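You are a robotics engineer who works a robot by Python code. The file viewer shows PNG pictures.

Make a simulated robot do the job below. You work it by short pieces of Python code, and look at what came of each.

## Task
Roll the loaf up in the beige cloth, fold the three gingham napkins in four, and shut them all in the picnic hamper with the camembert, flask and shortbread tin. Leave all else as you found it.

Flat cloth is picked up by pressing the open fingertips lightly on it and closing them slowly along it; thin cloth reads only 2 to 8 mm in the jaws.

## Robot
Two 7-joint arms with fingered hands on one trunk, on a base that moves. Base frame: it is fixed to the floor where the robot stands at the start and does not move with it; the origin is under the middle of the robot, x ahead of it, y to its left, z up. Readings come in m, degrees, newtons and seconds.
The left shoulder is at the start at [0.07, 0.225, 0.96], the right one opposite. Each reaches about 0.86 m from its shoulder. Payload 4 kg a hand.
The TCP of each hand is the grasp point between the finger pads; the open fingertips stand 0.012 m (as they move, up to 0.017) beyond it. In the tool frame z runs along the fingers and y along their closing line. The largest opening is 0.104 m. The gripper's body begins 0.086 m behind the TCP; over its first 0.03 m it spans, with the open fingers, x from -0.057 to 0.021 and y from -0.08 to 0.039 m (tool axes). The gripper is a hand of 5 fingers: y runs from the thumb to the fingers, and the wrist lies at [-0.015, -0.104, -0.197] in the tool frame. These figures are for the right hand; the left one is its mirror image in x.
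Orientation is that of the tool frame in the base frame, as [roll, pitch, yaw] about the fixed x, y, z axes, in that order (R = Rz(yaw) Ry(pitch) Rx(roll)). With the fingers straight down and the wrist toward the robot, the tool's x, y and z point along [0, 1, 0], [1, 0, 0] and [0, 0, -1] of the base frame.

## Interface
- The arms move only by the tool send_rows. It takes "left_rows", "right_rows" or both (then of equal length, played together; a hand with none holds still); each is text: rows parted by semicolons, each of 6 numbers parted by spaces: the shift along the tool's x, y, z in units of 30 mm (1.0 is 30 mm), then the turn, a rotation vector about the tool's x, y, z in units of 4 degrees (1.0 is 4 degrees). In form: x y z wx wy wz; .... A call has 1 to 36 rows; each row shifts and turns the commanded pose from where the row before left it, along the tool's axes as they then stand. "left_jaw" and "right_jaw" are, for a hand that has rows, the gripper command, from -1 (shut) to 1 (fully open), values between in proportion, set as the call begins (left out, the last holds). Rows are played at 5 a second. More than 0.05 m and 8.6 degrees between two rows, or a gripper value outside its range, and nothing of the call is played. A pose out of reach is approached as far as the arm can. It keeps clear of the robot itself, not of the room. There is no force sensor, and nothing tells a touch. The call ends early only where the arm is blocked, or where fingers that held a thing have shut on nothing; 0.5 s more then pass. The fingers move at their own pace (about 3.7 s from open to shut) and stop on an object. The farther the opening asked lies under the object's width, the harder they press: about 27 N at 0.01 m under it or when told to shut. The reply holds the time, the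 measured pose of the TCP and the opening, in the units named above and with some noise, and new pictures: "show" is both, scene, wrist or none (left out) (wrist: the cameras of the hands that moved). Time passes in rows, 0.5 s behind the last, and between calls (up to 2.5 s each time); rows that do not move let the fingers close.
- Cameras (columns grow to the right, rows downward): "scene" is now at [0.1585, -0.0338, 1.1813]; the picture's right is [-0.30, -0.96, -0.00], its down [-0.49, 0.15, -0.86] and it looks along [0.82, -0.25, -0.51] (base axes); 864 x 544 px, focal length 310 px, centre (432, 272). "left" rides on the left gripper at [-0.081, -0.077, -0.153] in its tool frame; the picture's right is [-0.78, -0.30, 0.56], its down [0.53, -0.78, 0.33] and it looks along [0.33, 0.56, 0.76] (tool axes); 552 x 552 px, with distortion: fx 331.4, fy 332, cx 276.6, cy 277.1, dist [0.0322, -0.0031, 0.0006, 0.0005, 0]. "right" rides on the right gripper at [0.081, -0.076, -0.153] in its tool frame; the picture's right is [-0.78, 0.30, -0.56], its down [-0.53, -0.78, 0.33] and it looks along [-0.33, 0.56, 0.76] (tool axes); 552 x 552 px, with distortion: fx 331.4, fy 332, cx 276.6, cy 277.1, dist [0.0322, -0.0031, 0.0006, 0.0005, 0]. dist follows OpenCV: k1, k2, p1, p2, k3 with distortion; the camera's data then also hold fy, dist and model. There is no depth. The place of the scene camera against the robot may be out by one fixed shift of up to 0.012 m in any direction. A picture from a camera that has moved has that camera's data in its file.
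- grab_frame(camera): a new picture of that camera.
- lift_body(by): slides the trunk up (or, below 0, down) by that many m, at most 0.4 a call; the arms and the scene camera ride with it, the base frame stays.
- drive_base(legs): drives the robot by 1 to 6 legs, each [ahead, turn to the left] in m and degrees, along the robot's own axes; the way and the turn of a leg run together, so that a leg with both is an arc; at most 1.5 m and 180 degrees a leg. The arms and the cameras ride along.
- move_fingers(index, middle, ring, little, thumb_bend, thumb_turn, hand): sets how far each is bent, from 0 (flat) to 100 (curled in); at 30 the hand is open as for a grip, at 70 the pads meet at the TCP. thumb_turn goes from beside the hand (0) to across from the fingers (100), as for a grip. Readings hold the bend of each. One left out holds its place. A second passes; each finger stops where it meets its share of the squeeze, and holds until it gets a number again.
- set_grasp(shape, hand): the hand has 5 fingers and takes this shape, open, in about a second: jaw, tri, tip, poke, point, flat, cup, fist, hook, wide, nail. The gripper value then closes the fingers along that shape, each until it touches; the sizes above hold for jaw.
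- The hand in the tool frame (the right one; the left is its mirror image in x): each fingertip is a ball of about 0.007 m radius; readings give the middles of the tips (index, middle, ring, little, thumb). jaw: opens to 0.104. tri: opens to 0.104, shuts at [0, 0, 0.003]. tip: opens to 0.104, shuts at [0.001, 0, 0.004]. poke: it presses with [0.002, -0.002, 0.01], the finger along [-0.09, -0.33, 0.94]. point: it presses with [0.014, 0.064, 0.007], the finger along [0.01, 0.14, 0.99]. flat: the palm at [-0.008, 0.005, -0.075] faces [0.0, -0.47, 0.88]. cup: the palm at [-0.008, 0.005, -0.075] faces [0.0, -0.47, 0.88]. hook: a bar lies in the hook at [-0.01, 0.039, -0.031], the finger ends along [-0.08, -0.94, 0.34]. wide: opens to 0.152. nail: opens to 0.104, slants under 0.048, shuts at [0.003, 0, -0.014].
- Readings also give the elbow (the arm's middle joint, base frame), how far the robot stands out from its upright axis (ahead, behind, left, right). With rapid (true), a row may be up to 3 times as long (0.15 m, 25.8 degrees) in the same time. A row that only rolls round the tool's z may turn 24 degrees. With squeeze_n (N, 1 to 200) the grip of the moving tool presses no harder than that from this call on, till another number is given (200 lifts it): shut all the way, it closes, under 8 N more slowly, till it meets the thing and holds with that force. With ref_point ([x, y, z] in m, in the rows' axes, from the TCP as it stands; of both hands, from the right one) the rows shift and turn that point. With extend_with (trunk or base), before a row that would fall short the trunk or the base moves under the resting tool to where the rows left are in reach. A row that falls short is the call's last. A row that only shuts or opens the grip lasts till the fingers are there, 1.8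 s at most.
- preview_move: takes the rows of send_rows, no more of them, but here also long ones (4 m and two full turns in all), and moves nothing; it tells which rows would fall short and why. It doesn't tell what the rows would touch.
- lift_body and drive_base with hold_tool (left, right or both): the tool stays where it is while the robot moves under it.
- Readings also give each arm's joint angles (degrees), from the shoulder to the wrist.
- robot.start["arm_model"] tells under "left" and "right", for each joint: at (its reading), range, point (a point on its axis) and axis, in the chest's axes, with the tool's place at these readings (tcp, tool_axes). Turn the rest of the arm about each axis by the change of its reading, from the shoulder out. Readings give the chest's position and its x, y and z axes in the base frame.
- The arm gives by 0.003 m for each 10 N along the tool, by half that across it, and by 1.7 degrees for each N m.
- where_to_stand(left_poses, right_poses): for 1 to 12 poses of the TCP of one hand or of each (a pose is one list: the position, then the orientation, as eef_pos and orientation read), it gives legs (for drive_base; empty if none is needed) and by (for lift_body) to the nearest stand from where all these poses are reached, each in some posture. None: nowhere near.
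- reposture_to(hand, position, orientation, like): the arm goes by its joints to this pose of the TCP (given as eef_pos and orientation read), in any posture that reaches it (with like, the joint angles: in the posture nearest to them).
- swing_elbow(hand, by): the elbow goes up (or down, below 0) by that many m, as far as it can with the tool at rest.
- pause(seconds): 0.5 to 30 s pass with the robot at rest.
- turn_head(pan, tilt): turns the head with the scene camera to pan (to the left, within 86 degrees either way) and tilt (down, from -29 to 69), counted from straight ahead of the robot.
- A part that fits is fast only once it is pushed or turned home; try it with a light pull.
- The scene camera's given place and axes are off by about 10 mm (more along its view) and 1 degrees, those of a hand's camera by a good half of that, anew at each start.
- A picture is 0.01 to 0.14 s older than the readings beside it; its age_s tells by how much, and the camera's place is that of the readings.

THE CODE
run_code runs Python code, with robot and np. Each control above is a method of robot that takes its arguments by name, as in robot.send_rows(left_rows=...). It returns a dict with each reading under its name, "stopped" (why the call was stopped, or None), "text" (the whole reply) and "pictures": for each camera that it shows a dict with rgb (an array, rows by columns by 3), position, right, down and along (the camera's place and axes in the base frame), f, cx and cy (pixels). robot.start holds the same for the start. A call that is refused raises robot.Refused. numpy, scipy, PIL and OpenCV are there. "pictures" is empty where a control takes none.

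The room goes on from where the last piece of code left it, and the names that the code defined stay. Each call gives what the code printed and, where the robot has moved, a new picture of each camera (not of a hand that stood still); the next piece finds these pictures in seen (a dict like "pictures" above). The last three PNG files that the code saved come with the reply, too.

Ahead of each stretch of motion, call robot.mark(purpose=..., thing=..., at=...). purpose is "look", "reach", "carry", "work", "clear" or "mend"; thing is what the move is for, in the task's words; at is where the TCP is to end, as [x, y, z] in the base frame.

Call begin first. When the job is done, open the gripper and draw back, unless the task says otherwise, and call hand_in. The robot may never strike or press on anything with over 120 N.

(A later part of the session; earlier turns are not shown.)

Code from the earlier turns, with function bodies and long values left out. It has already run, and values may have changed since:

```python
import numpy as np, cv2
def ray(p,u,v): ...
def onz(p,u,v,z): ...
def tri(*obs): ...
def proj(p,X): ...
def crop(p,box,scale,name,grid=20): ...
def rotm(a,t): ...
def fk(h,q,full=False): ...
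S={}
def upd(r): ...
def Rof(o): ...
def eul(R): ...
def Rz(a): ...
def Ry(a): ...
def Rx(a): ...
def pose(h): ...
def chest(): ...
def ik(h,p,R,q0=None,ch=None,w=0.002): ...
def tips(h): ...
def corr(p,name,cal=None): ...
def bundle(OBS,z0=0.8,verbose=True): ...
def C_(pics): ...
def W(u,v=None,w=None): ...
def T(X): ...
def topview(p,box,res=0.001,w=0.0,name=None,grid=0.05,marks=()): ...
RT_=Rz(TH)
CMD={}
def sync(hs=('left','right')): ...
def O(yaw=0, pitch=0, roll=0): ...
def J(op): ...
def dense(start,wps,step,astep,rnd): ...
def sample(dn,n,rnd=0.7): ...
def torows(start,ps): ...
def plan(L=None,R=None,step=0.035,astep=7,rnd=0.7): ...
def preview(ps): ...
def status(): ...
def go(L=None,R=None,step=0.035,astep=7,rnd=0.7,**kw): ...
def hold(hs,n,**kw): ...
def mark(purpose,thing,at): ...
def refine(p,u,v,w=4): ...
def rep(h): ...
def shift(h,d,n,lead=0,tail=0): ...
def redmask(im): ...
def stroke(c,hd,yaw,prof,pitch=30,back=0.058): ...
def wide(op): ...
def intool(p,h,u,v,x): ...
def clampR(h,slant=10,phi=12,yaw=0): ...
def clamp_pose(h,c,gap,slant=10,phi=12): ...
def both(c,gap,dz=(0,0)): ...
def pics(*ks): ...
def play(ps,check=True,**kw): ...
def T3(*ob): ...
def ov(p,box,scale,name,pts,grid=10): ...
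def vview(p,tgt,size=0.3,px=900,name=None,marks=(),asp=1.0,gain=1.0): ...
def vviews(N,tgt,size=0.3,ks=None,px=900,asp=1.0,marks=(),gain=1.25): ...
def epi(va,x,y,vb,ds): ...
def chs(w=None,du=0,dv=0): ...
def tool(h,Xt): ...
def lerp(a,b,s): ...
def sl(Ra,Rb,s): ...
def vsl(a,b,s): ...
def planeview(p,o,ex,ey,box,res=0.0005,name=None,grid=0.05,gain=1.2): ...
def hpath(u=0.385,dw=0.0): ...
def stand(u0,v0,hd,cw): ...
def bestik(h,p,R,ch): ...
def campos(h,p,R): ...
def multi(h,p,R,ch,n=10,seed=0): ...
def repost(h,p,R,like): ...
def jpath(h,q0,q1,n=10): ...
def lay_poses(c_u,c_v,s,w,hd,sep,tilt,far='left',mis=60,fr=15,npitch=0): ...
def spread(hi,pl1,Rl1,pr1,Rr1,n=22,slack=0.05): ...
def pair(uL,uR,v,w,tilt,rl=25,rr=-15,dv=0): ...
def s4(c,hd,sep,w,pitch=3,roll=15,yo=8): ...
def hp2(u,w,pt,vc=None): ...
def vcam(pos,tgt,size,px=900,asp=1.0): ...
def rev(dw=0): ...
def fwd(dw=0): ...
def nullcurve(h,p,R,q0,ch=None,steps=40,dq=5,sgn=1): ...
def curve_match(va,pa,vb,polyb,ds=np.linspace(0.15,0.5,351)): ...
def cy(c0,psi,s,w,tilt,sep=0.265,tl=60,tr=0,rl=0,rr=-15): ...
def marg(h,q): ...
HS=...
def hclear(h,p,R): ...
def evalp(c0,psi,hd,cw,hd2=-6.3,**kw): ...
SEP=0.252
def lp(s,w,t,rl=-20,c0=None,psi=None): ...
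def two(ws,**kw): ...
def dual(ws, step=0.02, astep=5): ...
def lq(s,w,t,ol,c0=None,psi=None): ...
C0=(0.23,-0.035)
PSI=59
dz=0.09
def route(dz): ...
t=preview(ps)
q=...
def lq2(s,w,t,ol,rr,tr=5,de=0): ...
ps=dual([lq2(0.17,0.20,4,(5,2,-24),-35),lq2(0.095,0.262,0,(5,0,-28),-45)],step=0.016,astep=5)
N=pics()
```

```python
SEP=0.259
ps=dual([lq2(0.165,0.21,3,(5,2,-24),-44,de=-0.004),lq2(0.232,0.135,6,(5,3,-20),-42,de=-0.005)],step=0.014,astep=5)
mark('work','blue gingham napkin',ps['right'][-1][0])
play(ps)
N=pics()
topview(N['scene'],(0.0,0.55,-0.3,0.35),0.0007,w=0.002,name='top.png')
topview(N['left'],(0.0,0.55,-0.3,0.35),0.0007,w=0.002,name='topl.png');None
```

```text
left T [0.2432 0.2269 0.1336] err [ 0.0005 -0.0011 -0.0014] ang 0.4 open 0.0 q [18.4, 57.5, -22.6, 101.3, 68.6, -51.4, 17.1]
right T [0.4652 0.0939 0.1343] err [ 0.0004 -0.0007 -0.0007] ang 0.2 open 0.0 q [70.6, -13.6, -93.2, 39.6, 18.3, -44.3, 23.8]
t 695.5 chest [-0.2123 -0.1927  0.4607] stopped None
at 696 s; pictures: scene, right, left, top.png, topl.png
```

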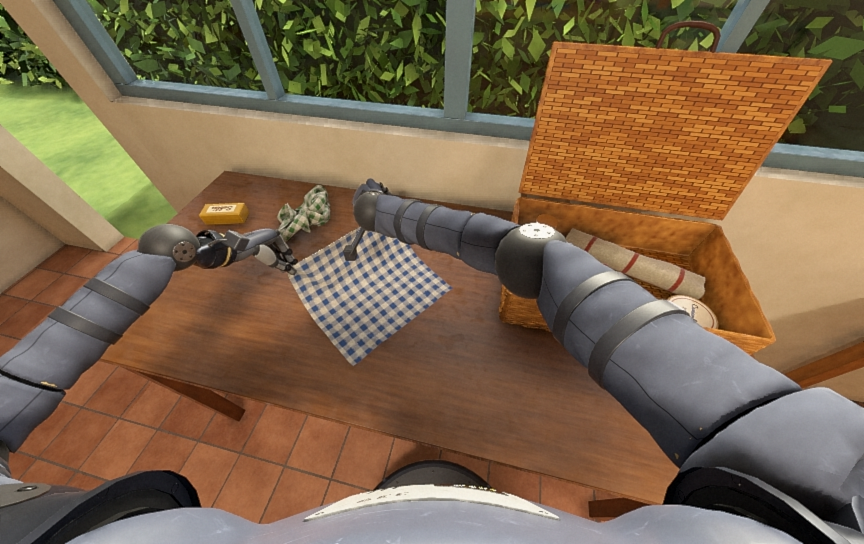

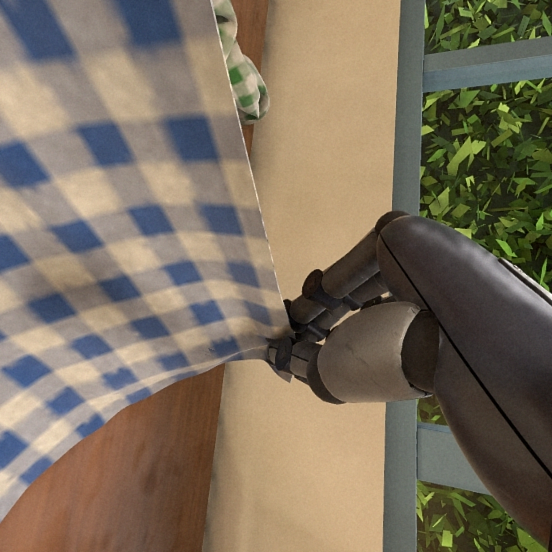

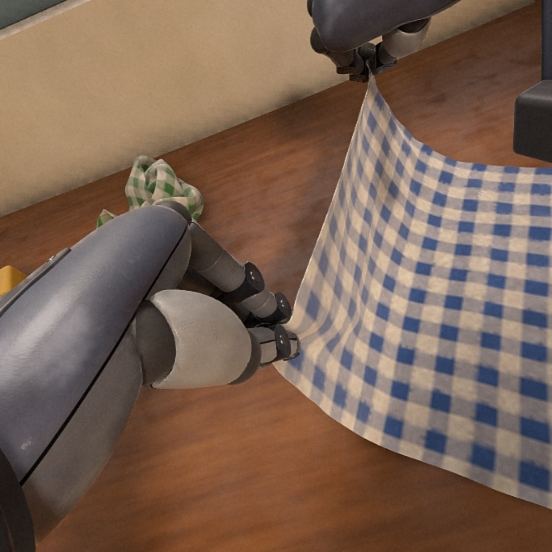

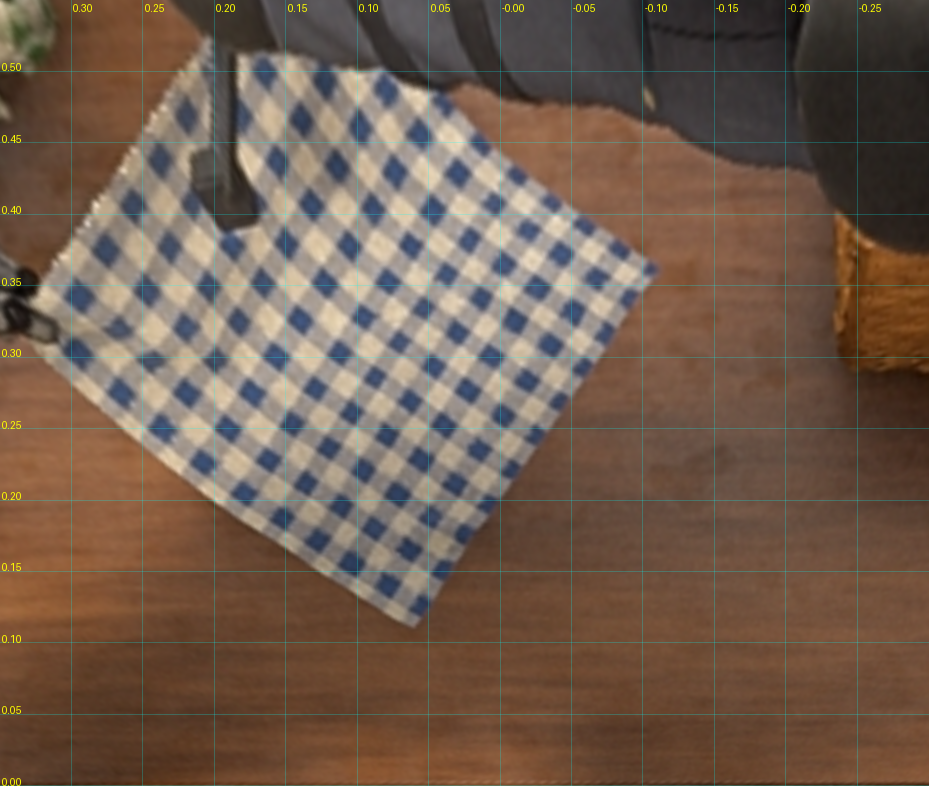

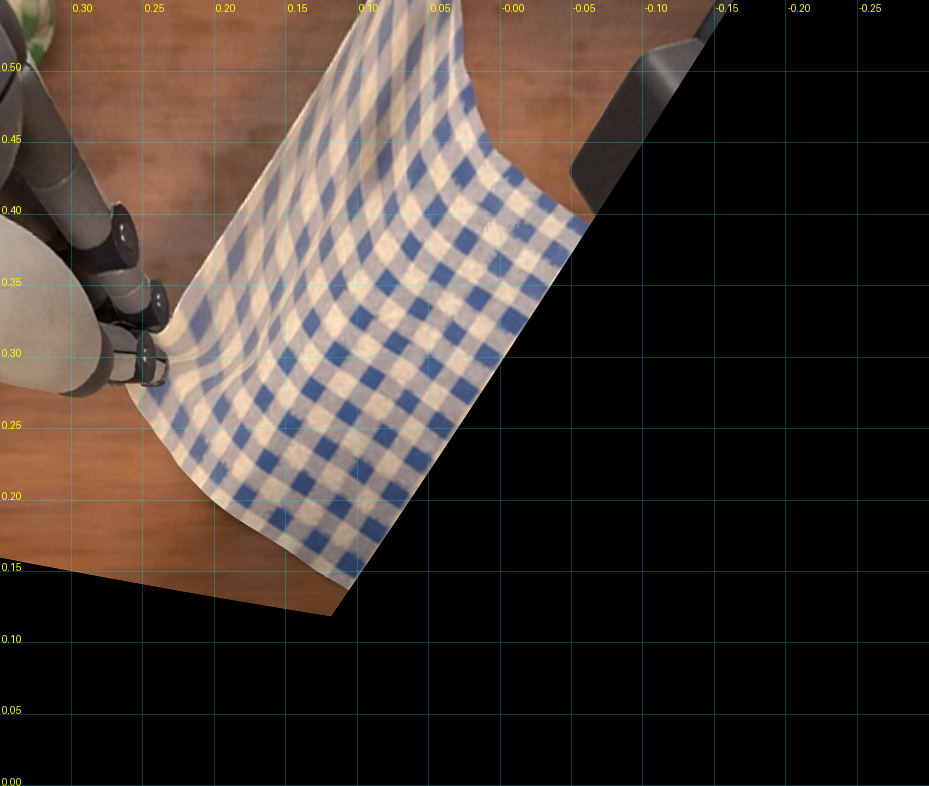

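```python
PSI=55.8;C0=(0.230,-0.022)
ws=[lq2(0.15,0.13,9,(5,6,-20),-38),lq2(0.078,0.093,13,(5,10,-18),-34),lq2(0.027,0.042,16,(5,14,-15),-31),lq2(0.016,0.022,17,(5,15,-15),-30)]
for h,k in(('left',0),('right',1)):
    p,R=ws[-1][k];s_=HS.copy()
    if h=='left': s_[:,0]*=-1
    print(h,T(p),(T(p+s_[:,:3]@R.T)[:,2]-s_[:,3]).round(3),hclear(h,p,R))
ps=dual(ws,step=0.014,astep=4)
mark('work','blue gingham napkin',ws[-1][1][0])
play(ps)
N=pics()
topview(N['scene'],(0.0,0.55,-0.3,0.35),0.0007,w=0.004,name='top.png')
V=vviews(N,T(ws[-1][0][0]),0.16,asp=1.2,px=700,ks=['left'])
V=vviews(N,T(ws[-1][1][0]),0.16,asp=1.2,px=700,ks=['right'])
```

```text
left [0.1319 0.064  0.022 ] [0.014 0.04  0.061 0.103 0.13  0.032 0.069 0.135] 0.3376381946224585
right [ 0.3461 -0.0816  0.022 ] [0.012 0.031 0.062 0.094 0.115 0.063 0.095 0.054] 0.0729495364283021
left T [0.1324 0.0624 0.0209] err [ 0.0005 -0.0017 -0.0011] ang 0.5 open 0.0 q [-20.1, 38.2, -20.6, 122.7, 8.9, -35.2, 38.4]
right T [ 0.3467 -0.0823  0.0208] err [ 0.0006 -0.0008 -0.0012] ang 0.3 open 0.0 q [51.8, 25.6, -95.5, 92.4, -14.8, -51.2, 56.8]
t 700.2 chest [-0.2121 -0.1923  0.4598] stopped None
at 700 s; pictures: scene, right, left, top.png, v_left.png, v_right.png
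```

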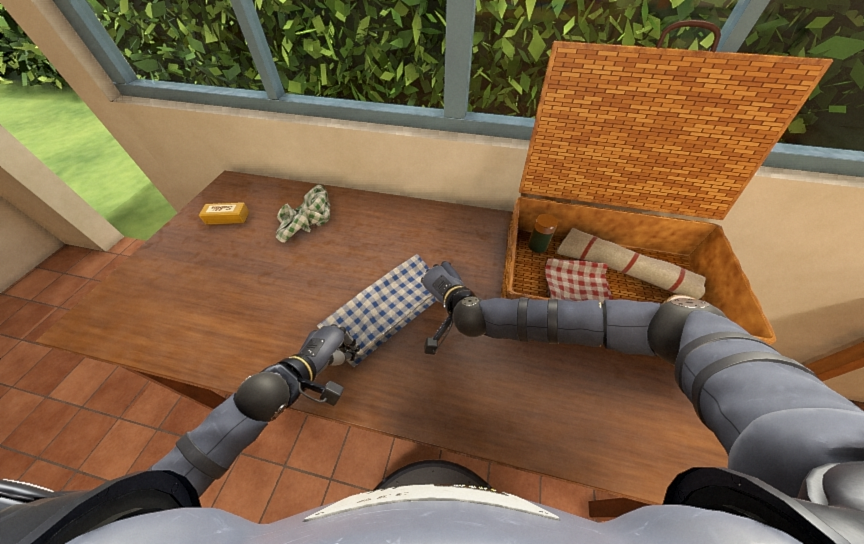

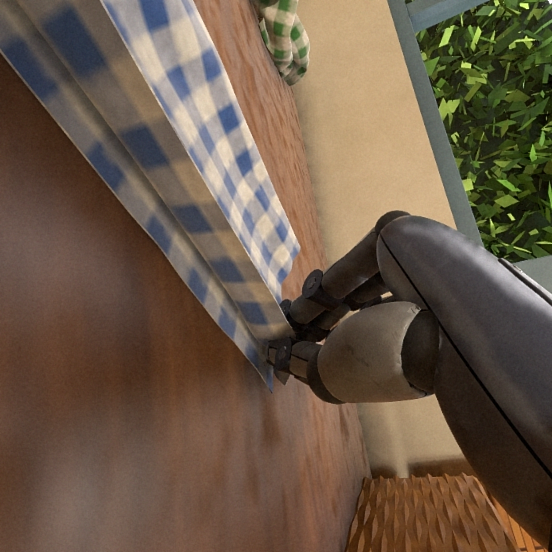

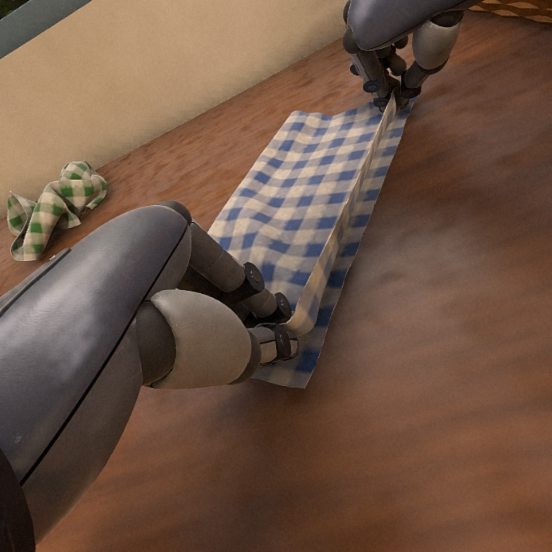

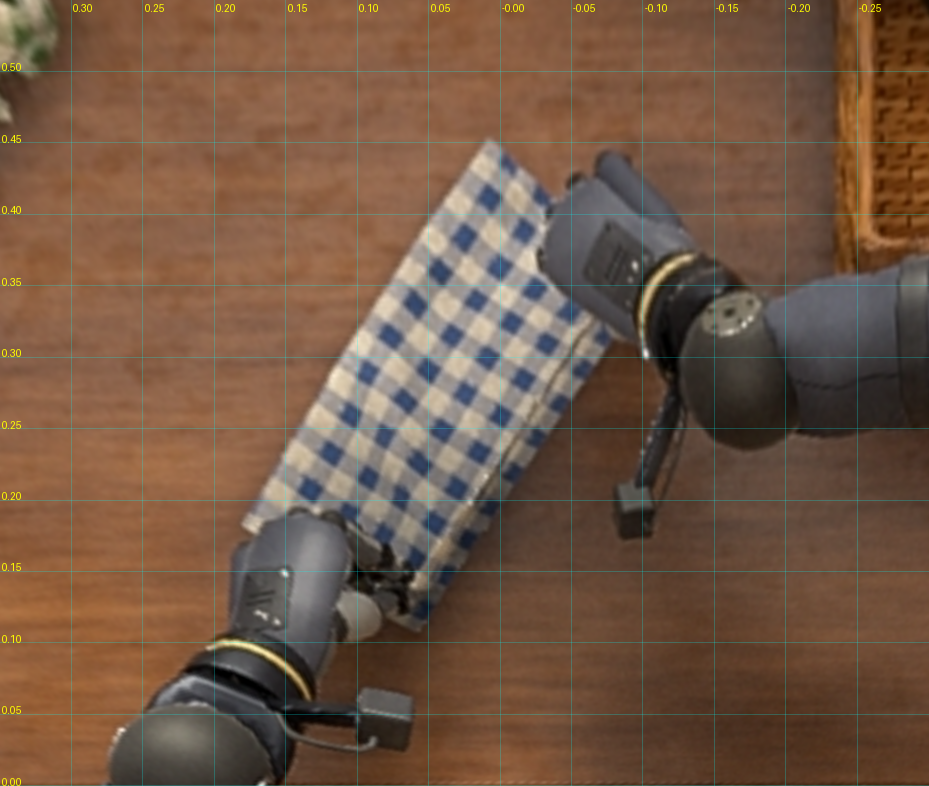

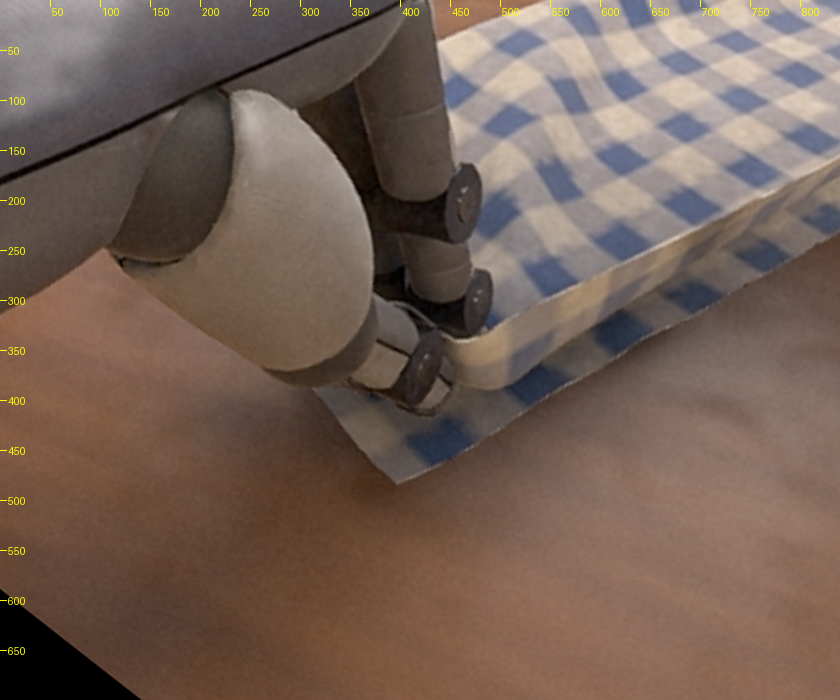

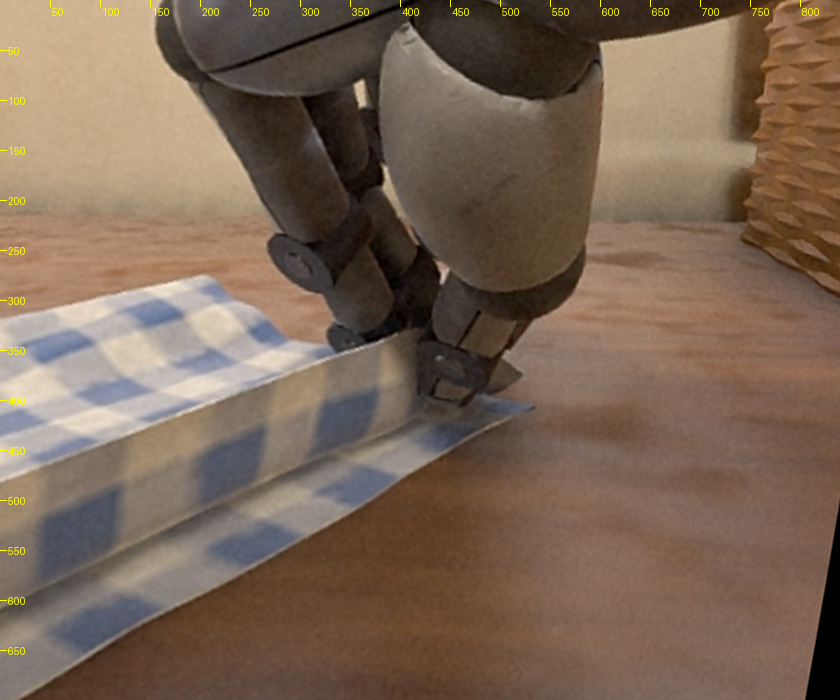

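```python
mark('clear','blue gingham napkin',CMD['right'][0]+[0,0,0.1])
def upv(h,dws,d=(0,0)):
    p,R=CMD[h];return [(p+RT_@np.array([d[0]*w,d[1]*w,w]),R) for w in dws]
dws=[0,0.001,0.002,0.003,0.004,0.008,0.018,0.035,0.055,0.075,0.09]
play({'left':upv('left',dws),'right':upv('right',dws)},jl=0.03,jr=0.03)
N=pics()
topview(N['scene'],(0.0,0.55,-0.3,0.35),0.0007,w=0.004,name='top.png')
topview(N['left'],(0.0,0.55,-0.3,0.35),0.0007,w=0.004,name='topl.png')
topview(N['right'],(0.0,0.55,-0.3,0.35),0.0007,w=0.004,name='topr.png');None
```

```text
left T [0.1327 0.0633 0.1111] err [ 0.0008 -0.0007 -0.0009] ang 0.4 open 0.0316 q [-17.3, 43.4, -16.1, 136.9, 15.3, -49.7, 41.2]
right T [ 0.3465 -0.0821  0.1115] err [ 0.0004 -0.0006 -0.0005] ang 0.4 open 0.0304 q [60.1, 29.3, -93.1, 105.2, -2.4, -58.8, 49.1]
t 703.7 chest [-0.2123 -0.1924  0.4607] stopped None
at 704 s; pictures: scene, right, left, top.png, topl.png, topr.png
```

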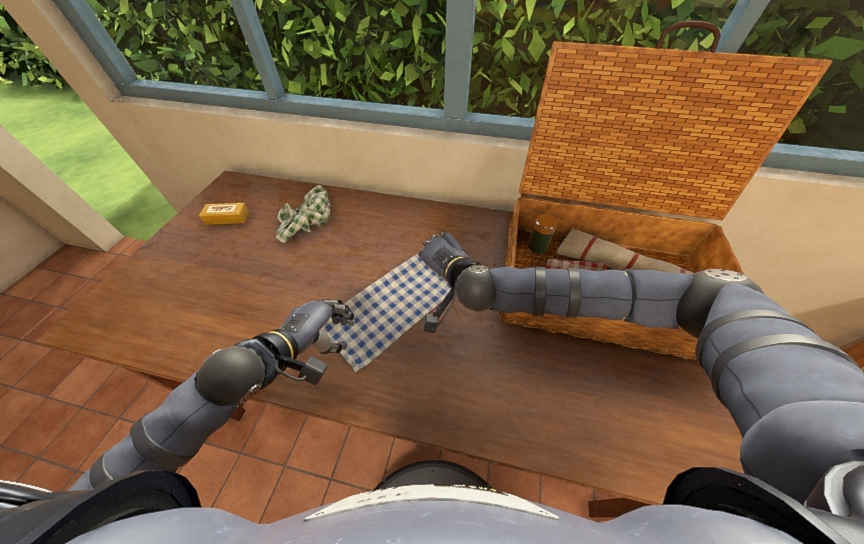

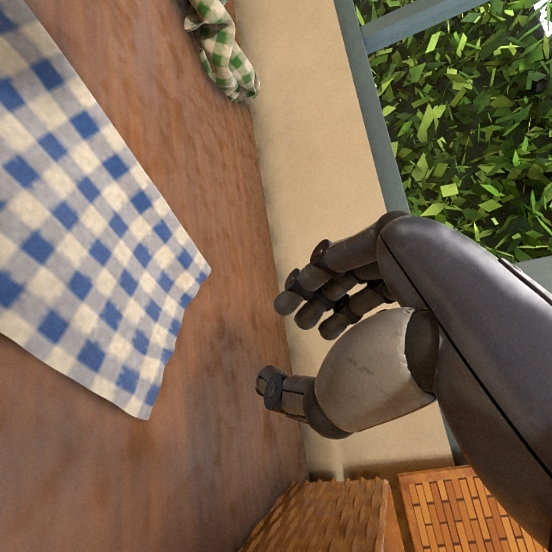

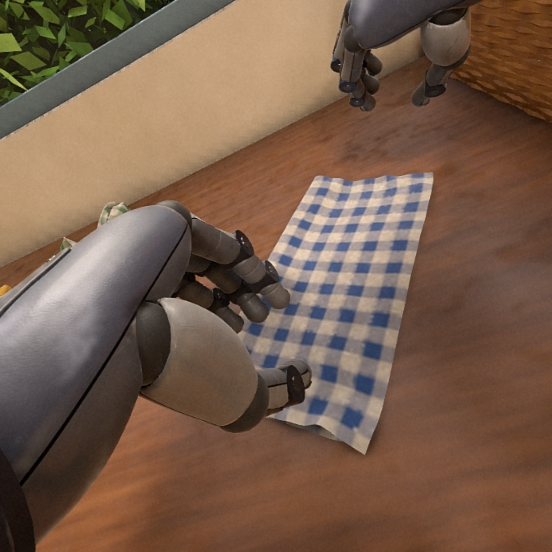

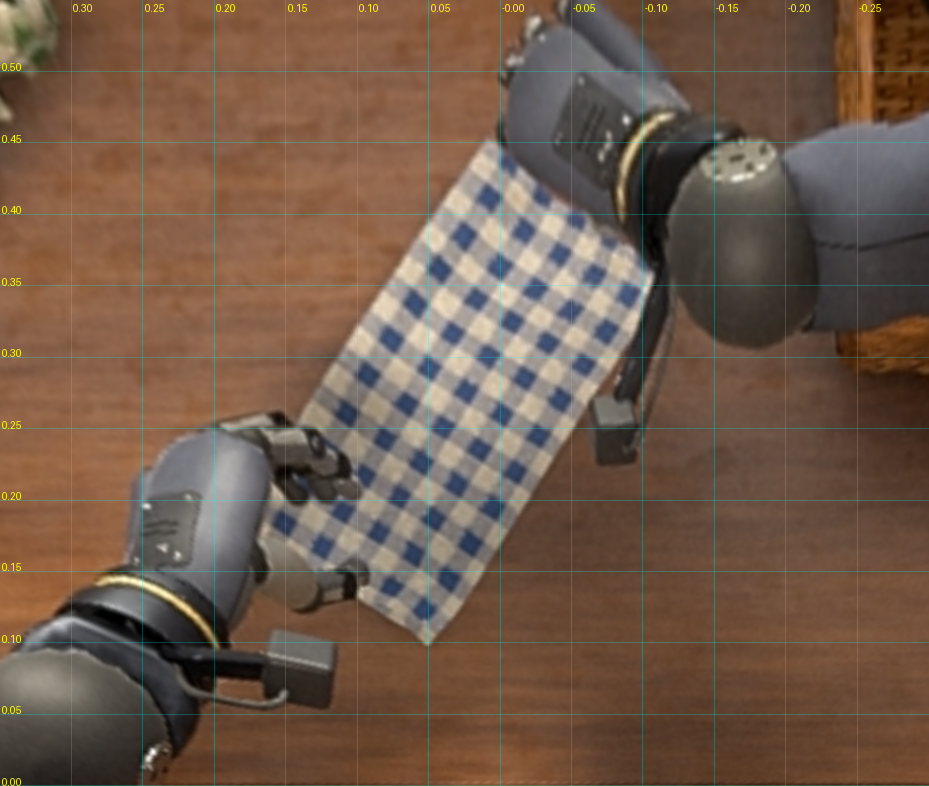

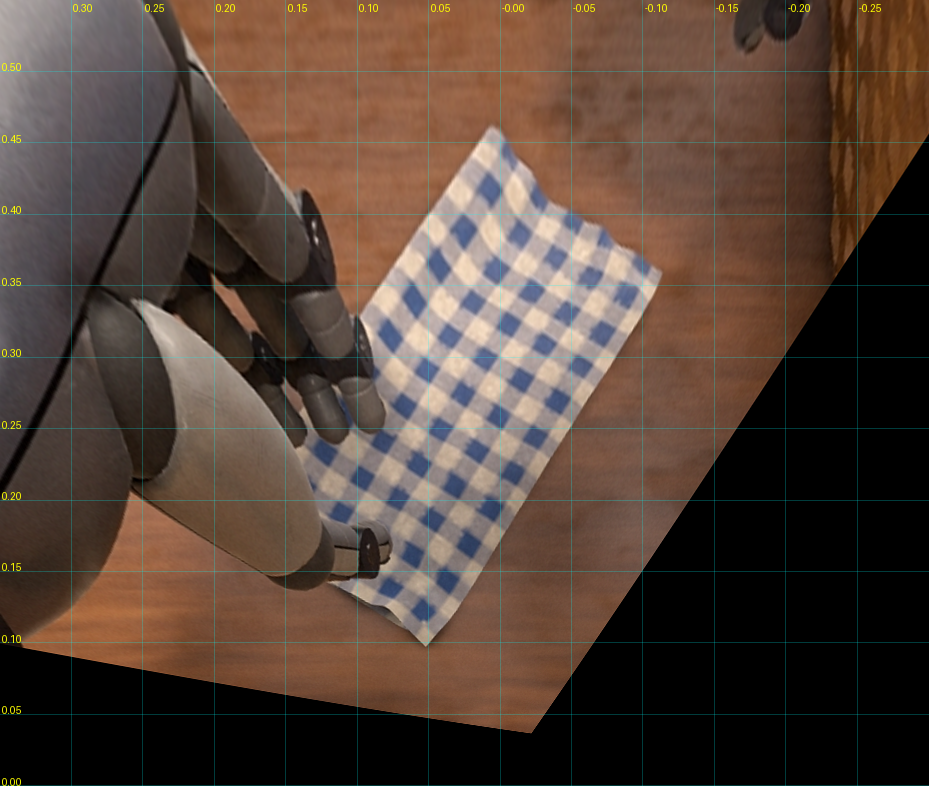

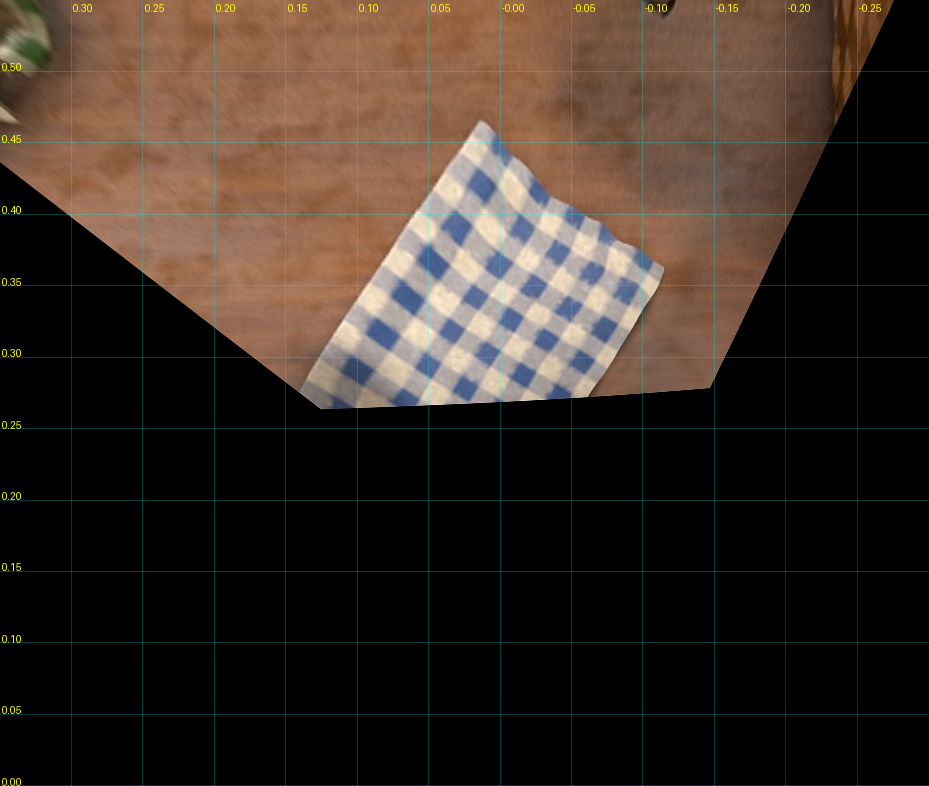

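```python
def s4b(c,hd,sep,w,pitch=0.8,rl=19,rr=9,yl=8,yr=8):
    n_=np.array([-np.sin(np.radians(hd)),np.cos(np.radians(hd)),0]);c=np.array([c[0],c[1],w])
    return (W(c+n_*sep/2),O(hd-yl,pitch,-rl)),(W(c-n_*sep/2),O(hd+yr,pitch,rr))
cc=(0.2705,0.029);HD=-32.8;sp=0.11
a=s4b(cc,HD,sp,0.0105)
print(campos('left',*a[0]),campos('right',*a[1]),np.linalg.norm(campos('left',*a[0])-campos('right',*a[1])))
for cw in (0.46,0.39):
    print(cw,ik('left',*a[0],None,chs(cw))[:3],ik('right',*a[1],[50,0,-80,80,0,-60,100],chs(cw))[:3])
ps=dual([s4b(cc,HD,0.16,0.10),s4b(cc,HD,sp,0.05),a],step=0.025,astep=7)
print(len(ps['left']),preview(ps))
q=np.array(S['right_joint angles'],float)
for i,(pp,RR) in enumerate(ps['right']):
    b=ik('right',pp,RR,q);q=b[0]
    if i%3==0 or i==len(ps['left'])-1: print(q,b[1],T(b[3]))
```

```text
[0.2227 0.1068 0.1804] [0.1923 0.0669 0.1732] 0.05072219917376694
0.46 (array([ 31.8,  16.7, -18.7,  64.4,  63. , -77.1, -43.1]), 0.0, 0.0) (array([ 39. ,  -0.6, -77.6,  82. ,  -0.4, -99.3, 113. ]), 0.0, 0.0)
0.39 (array([ 34.1,  20.2, -19.7,  74.8,  65.2, -83. , -33.4]), 0.0, 0.0) (array([  43.3,   -0.5,  -74.5,   90.9,    2.8, -109.1,  109.8]), 0.0, 0.0)
18 every row is in reach
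left fingertips at the last pose, as now bent (base frame): [[0.88, -1.009, 0.808], [0.889, -0.996, 0.802], [0.9, -0.982, 0.801], [0.912, -0.968, 0.808], [0.847, -0.978, 0.806]]
right fingertips at the last pose, as now bent (base frame): [[0.838, -1.089, 0.807], [0.833, -1.105, 0.804], [0.827, -1.12, 0.806], [0.823, -1.137, 0.815], [0.794, -1.08, 0.806]]
[ 57.8  27.1 -91.1 105.7  -3.3 -65.2  53.4] 0.0 [ 0.1873 -0.4645  0.299 ]
[ 51.8  20.3 -85.5 105.5  -4.4 -81.3  65.2] 0.0 [ 0.1724 -0.431   0.267 ]
[ 46.4  13.2 -79.7 103.7  -5.1 -94.9  76.9] 0.0 [ 0.1527 -0.395   0.239 ]
[  41.2    6.3  -73.6  101.2   -5.9 -105.7   88.7] 0.0 [ 0.1269 -0.3604  0.216 ]
[  31.7   -2.   -62.9   98.8  -12.6 -113.    95.8] 0.0 [ 0.077  -0.3245  0.185 ]
[  30.9   -4.1  -64.    87.4  -13.3 -103.6   99.1] 0.0 [ 0.069  -0.3137  0.184 ]
[ 29.1  -4.  -65.3  81.9 -14.3 -97.8 101.9] 0.0 [ 0.0607 -0.317   0.178 ]
at 704 s; pictures: scene
```

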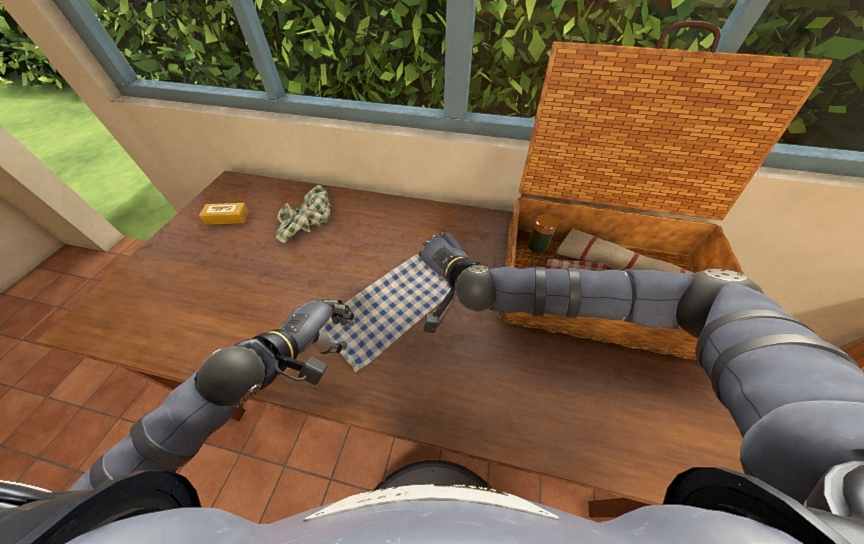

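```python
def sb(w,sep=None,**k): return s4b(cc,HD,sp if sep is None else sep,w,rr=10.5,**k)
ps=dual([sb(0.095,0.16),sb(0.045),sb(0.02)],step=0.022,astep=7)
print(min(np.linalg.norm(campos('left',*a)-campos('right',*b)) for a,b in zip(ps['left'],ps['right'])))
mark('reach','middle of the folded blue napkin',sb(0.0105)[1][0])
play(ps,jl=0.095,jr=0.095)
print(T(tips('left')).round(4));print(T(tips('right')).round(4))
N=pics()
V=vviews(N,[0.27,0.029,0.0],0.3,asp=1.3,px=800)
```

```text
0.05472968147949774
left T [0.3009 0.0734 0.0194] err [ 0.0006 -0.0019 -0.0006] ang 0.3 open 0.0966 q [39.3, 28.4, -43.3, 65.9, 83.0, -64.4, -37.5]
right T [ 0.2418 -0.0182  0.0185] err [ 0.0011 -0.001  -0.0015] ang 0.3 open 0.0957 q [32.8, -1.6, -69.8, 84.2, -9.3, -99.2, 106.5]
t 707.7 chest [-0.2118 -0.1924  0.4605] stopped None
[[0.3368 0.0334 0.0183]
 [0.3491 0.0445 0.0132]
 [0.3591 0.0572 0.0111]
 [0.3722 0.0725 0.0214]
 [0.2573 0.1097 0.0156]]
[[ 0.2948 -0.0364  0.0165]
 [ 0.2871 -0.0505  0.0135]
 [ 0.2807 -0.0648  0.015 ]
 [ 0.2694 -0.0797  0.0279]
 [ 0.1921  0.0058  0.015 ]]
at 708 s; pictures: scene, right, left, v_scene.png, v_left.png, v_right.png
```

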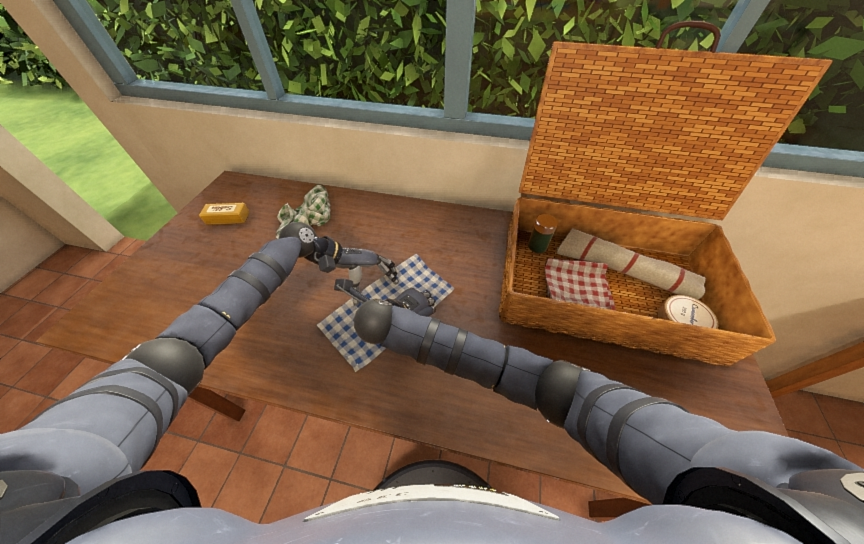

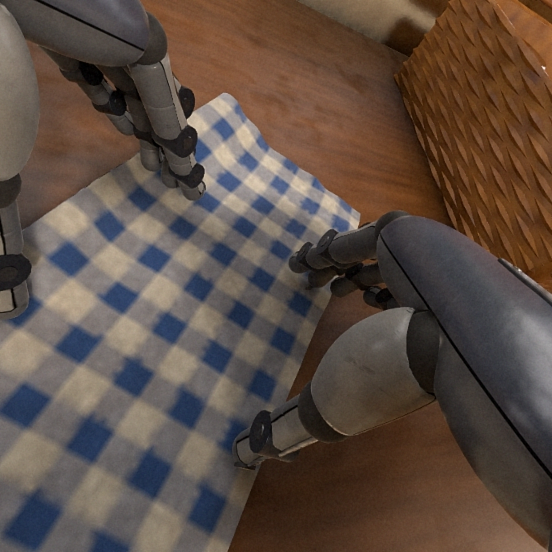

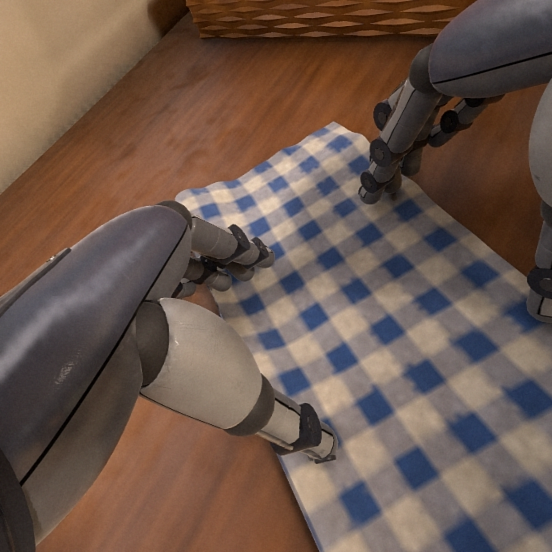

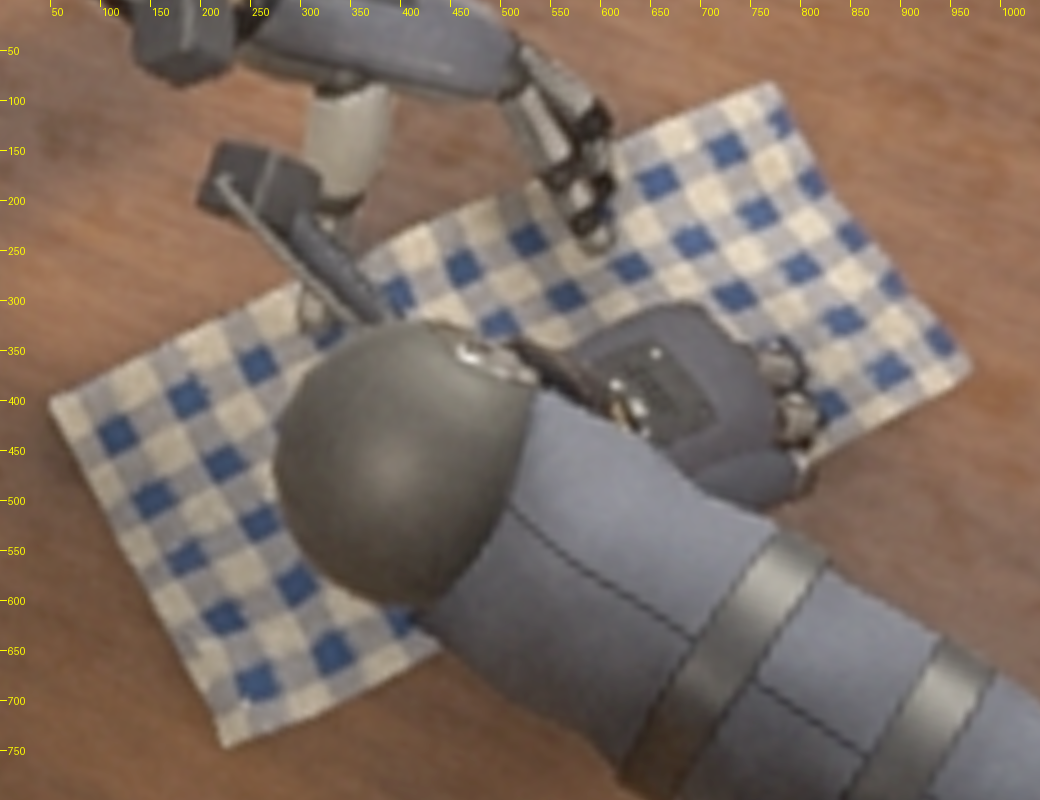

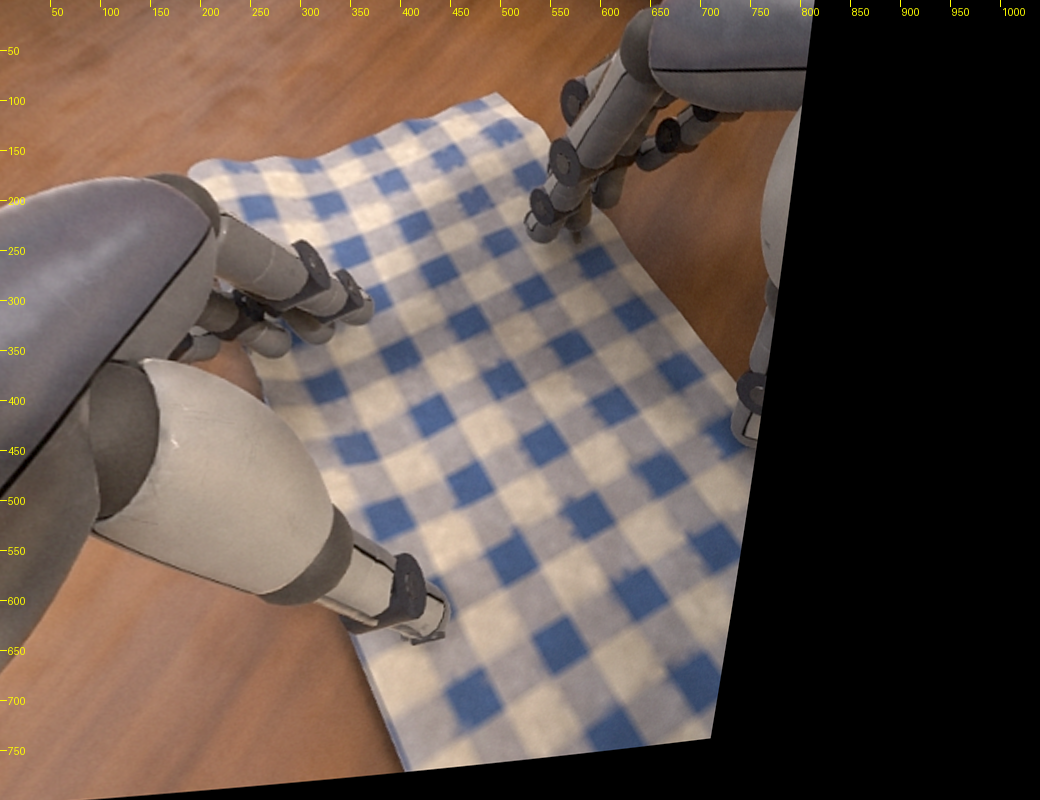

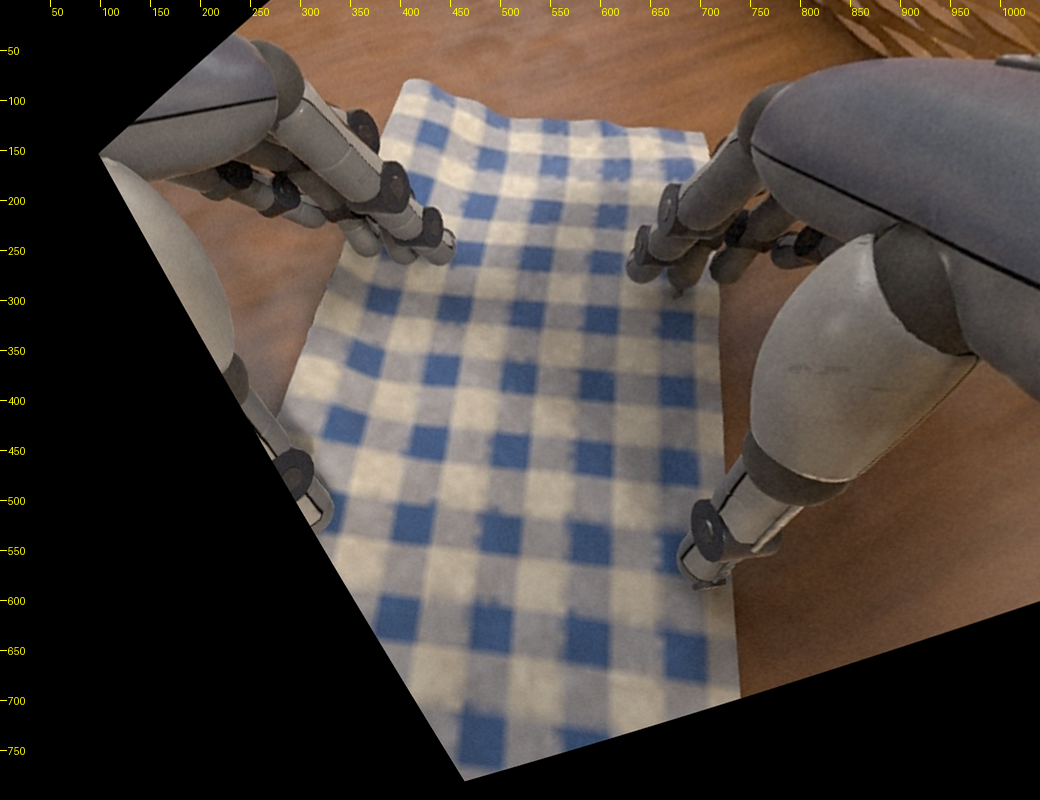

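```python
cc=(0.2705+0.005*0.54,0.029+0.005*0.84)
mark('work','middle of the folded blue napkin',sb(0.011)[1][0])
ws=[sb(w) for w in (0.02,0.016,0.013,0.011,0.011)]
play({'left':[a[0] for a in ws],'right':[a[1] for a in ws]})
ws=[sb(w) for w in [0.011]*6+list(np.linspace(0.011,0.0128,10))]
play({'left':[a[0] for a in ws],'right':[a[1] for a in ws]},jl=0,jr=0,sq=12)
N=pics()
V=vviews(N,[0.273,0.033,0.02],0.3,asp=1.3,px=800)
```

```text
left T [0.304  0.0786 0.0144] err [ 0.001  -0.0008  0.0034] ang 1.0 open 0.0966 q [39.3, 27.9, -42.7, 63.6, 83.7, -63.7, -40.1]
right T [ 0.2436 -0.0132  0.013 ] err [ 0.0002 -0.0002  0.002 ] ang 0.6 open 0.0934 q [35.4, -1.8, -73.1, 81.6, -6.4, -98.1, 109.6]
t 709.4 chest [-0.2141 -0.1928  0.4606] stopped None
left T [0.3048 0.0769 0.015 ] err [ 0.0018 -0.0025  0.0022] ang 0.8 open 0.0081 q [39.6, 27.7, -42.8, 63.6, 83.6, -64.0, -39.9]
right T [ 0.2441 -0.0136  0.0135] err [ 0.0007 -0.0006  0.0007] ang 0.4 open 0.0122 q [35.3, -1.6, -73.0, 82.1, -6.3, -98.1, 109.4]
t 717.7 chest [-0.2128 -0.1928  0.4605] stopped None
at 718 s; pictures: scene, right, left, v_scene.png, v_left.png, v_right.png
```

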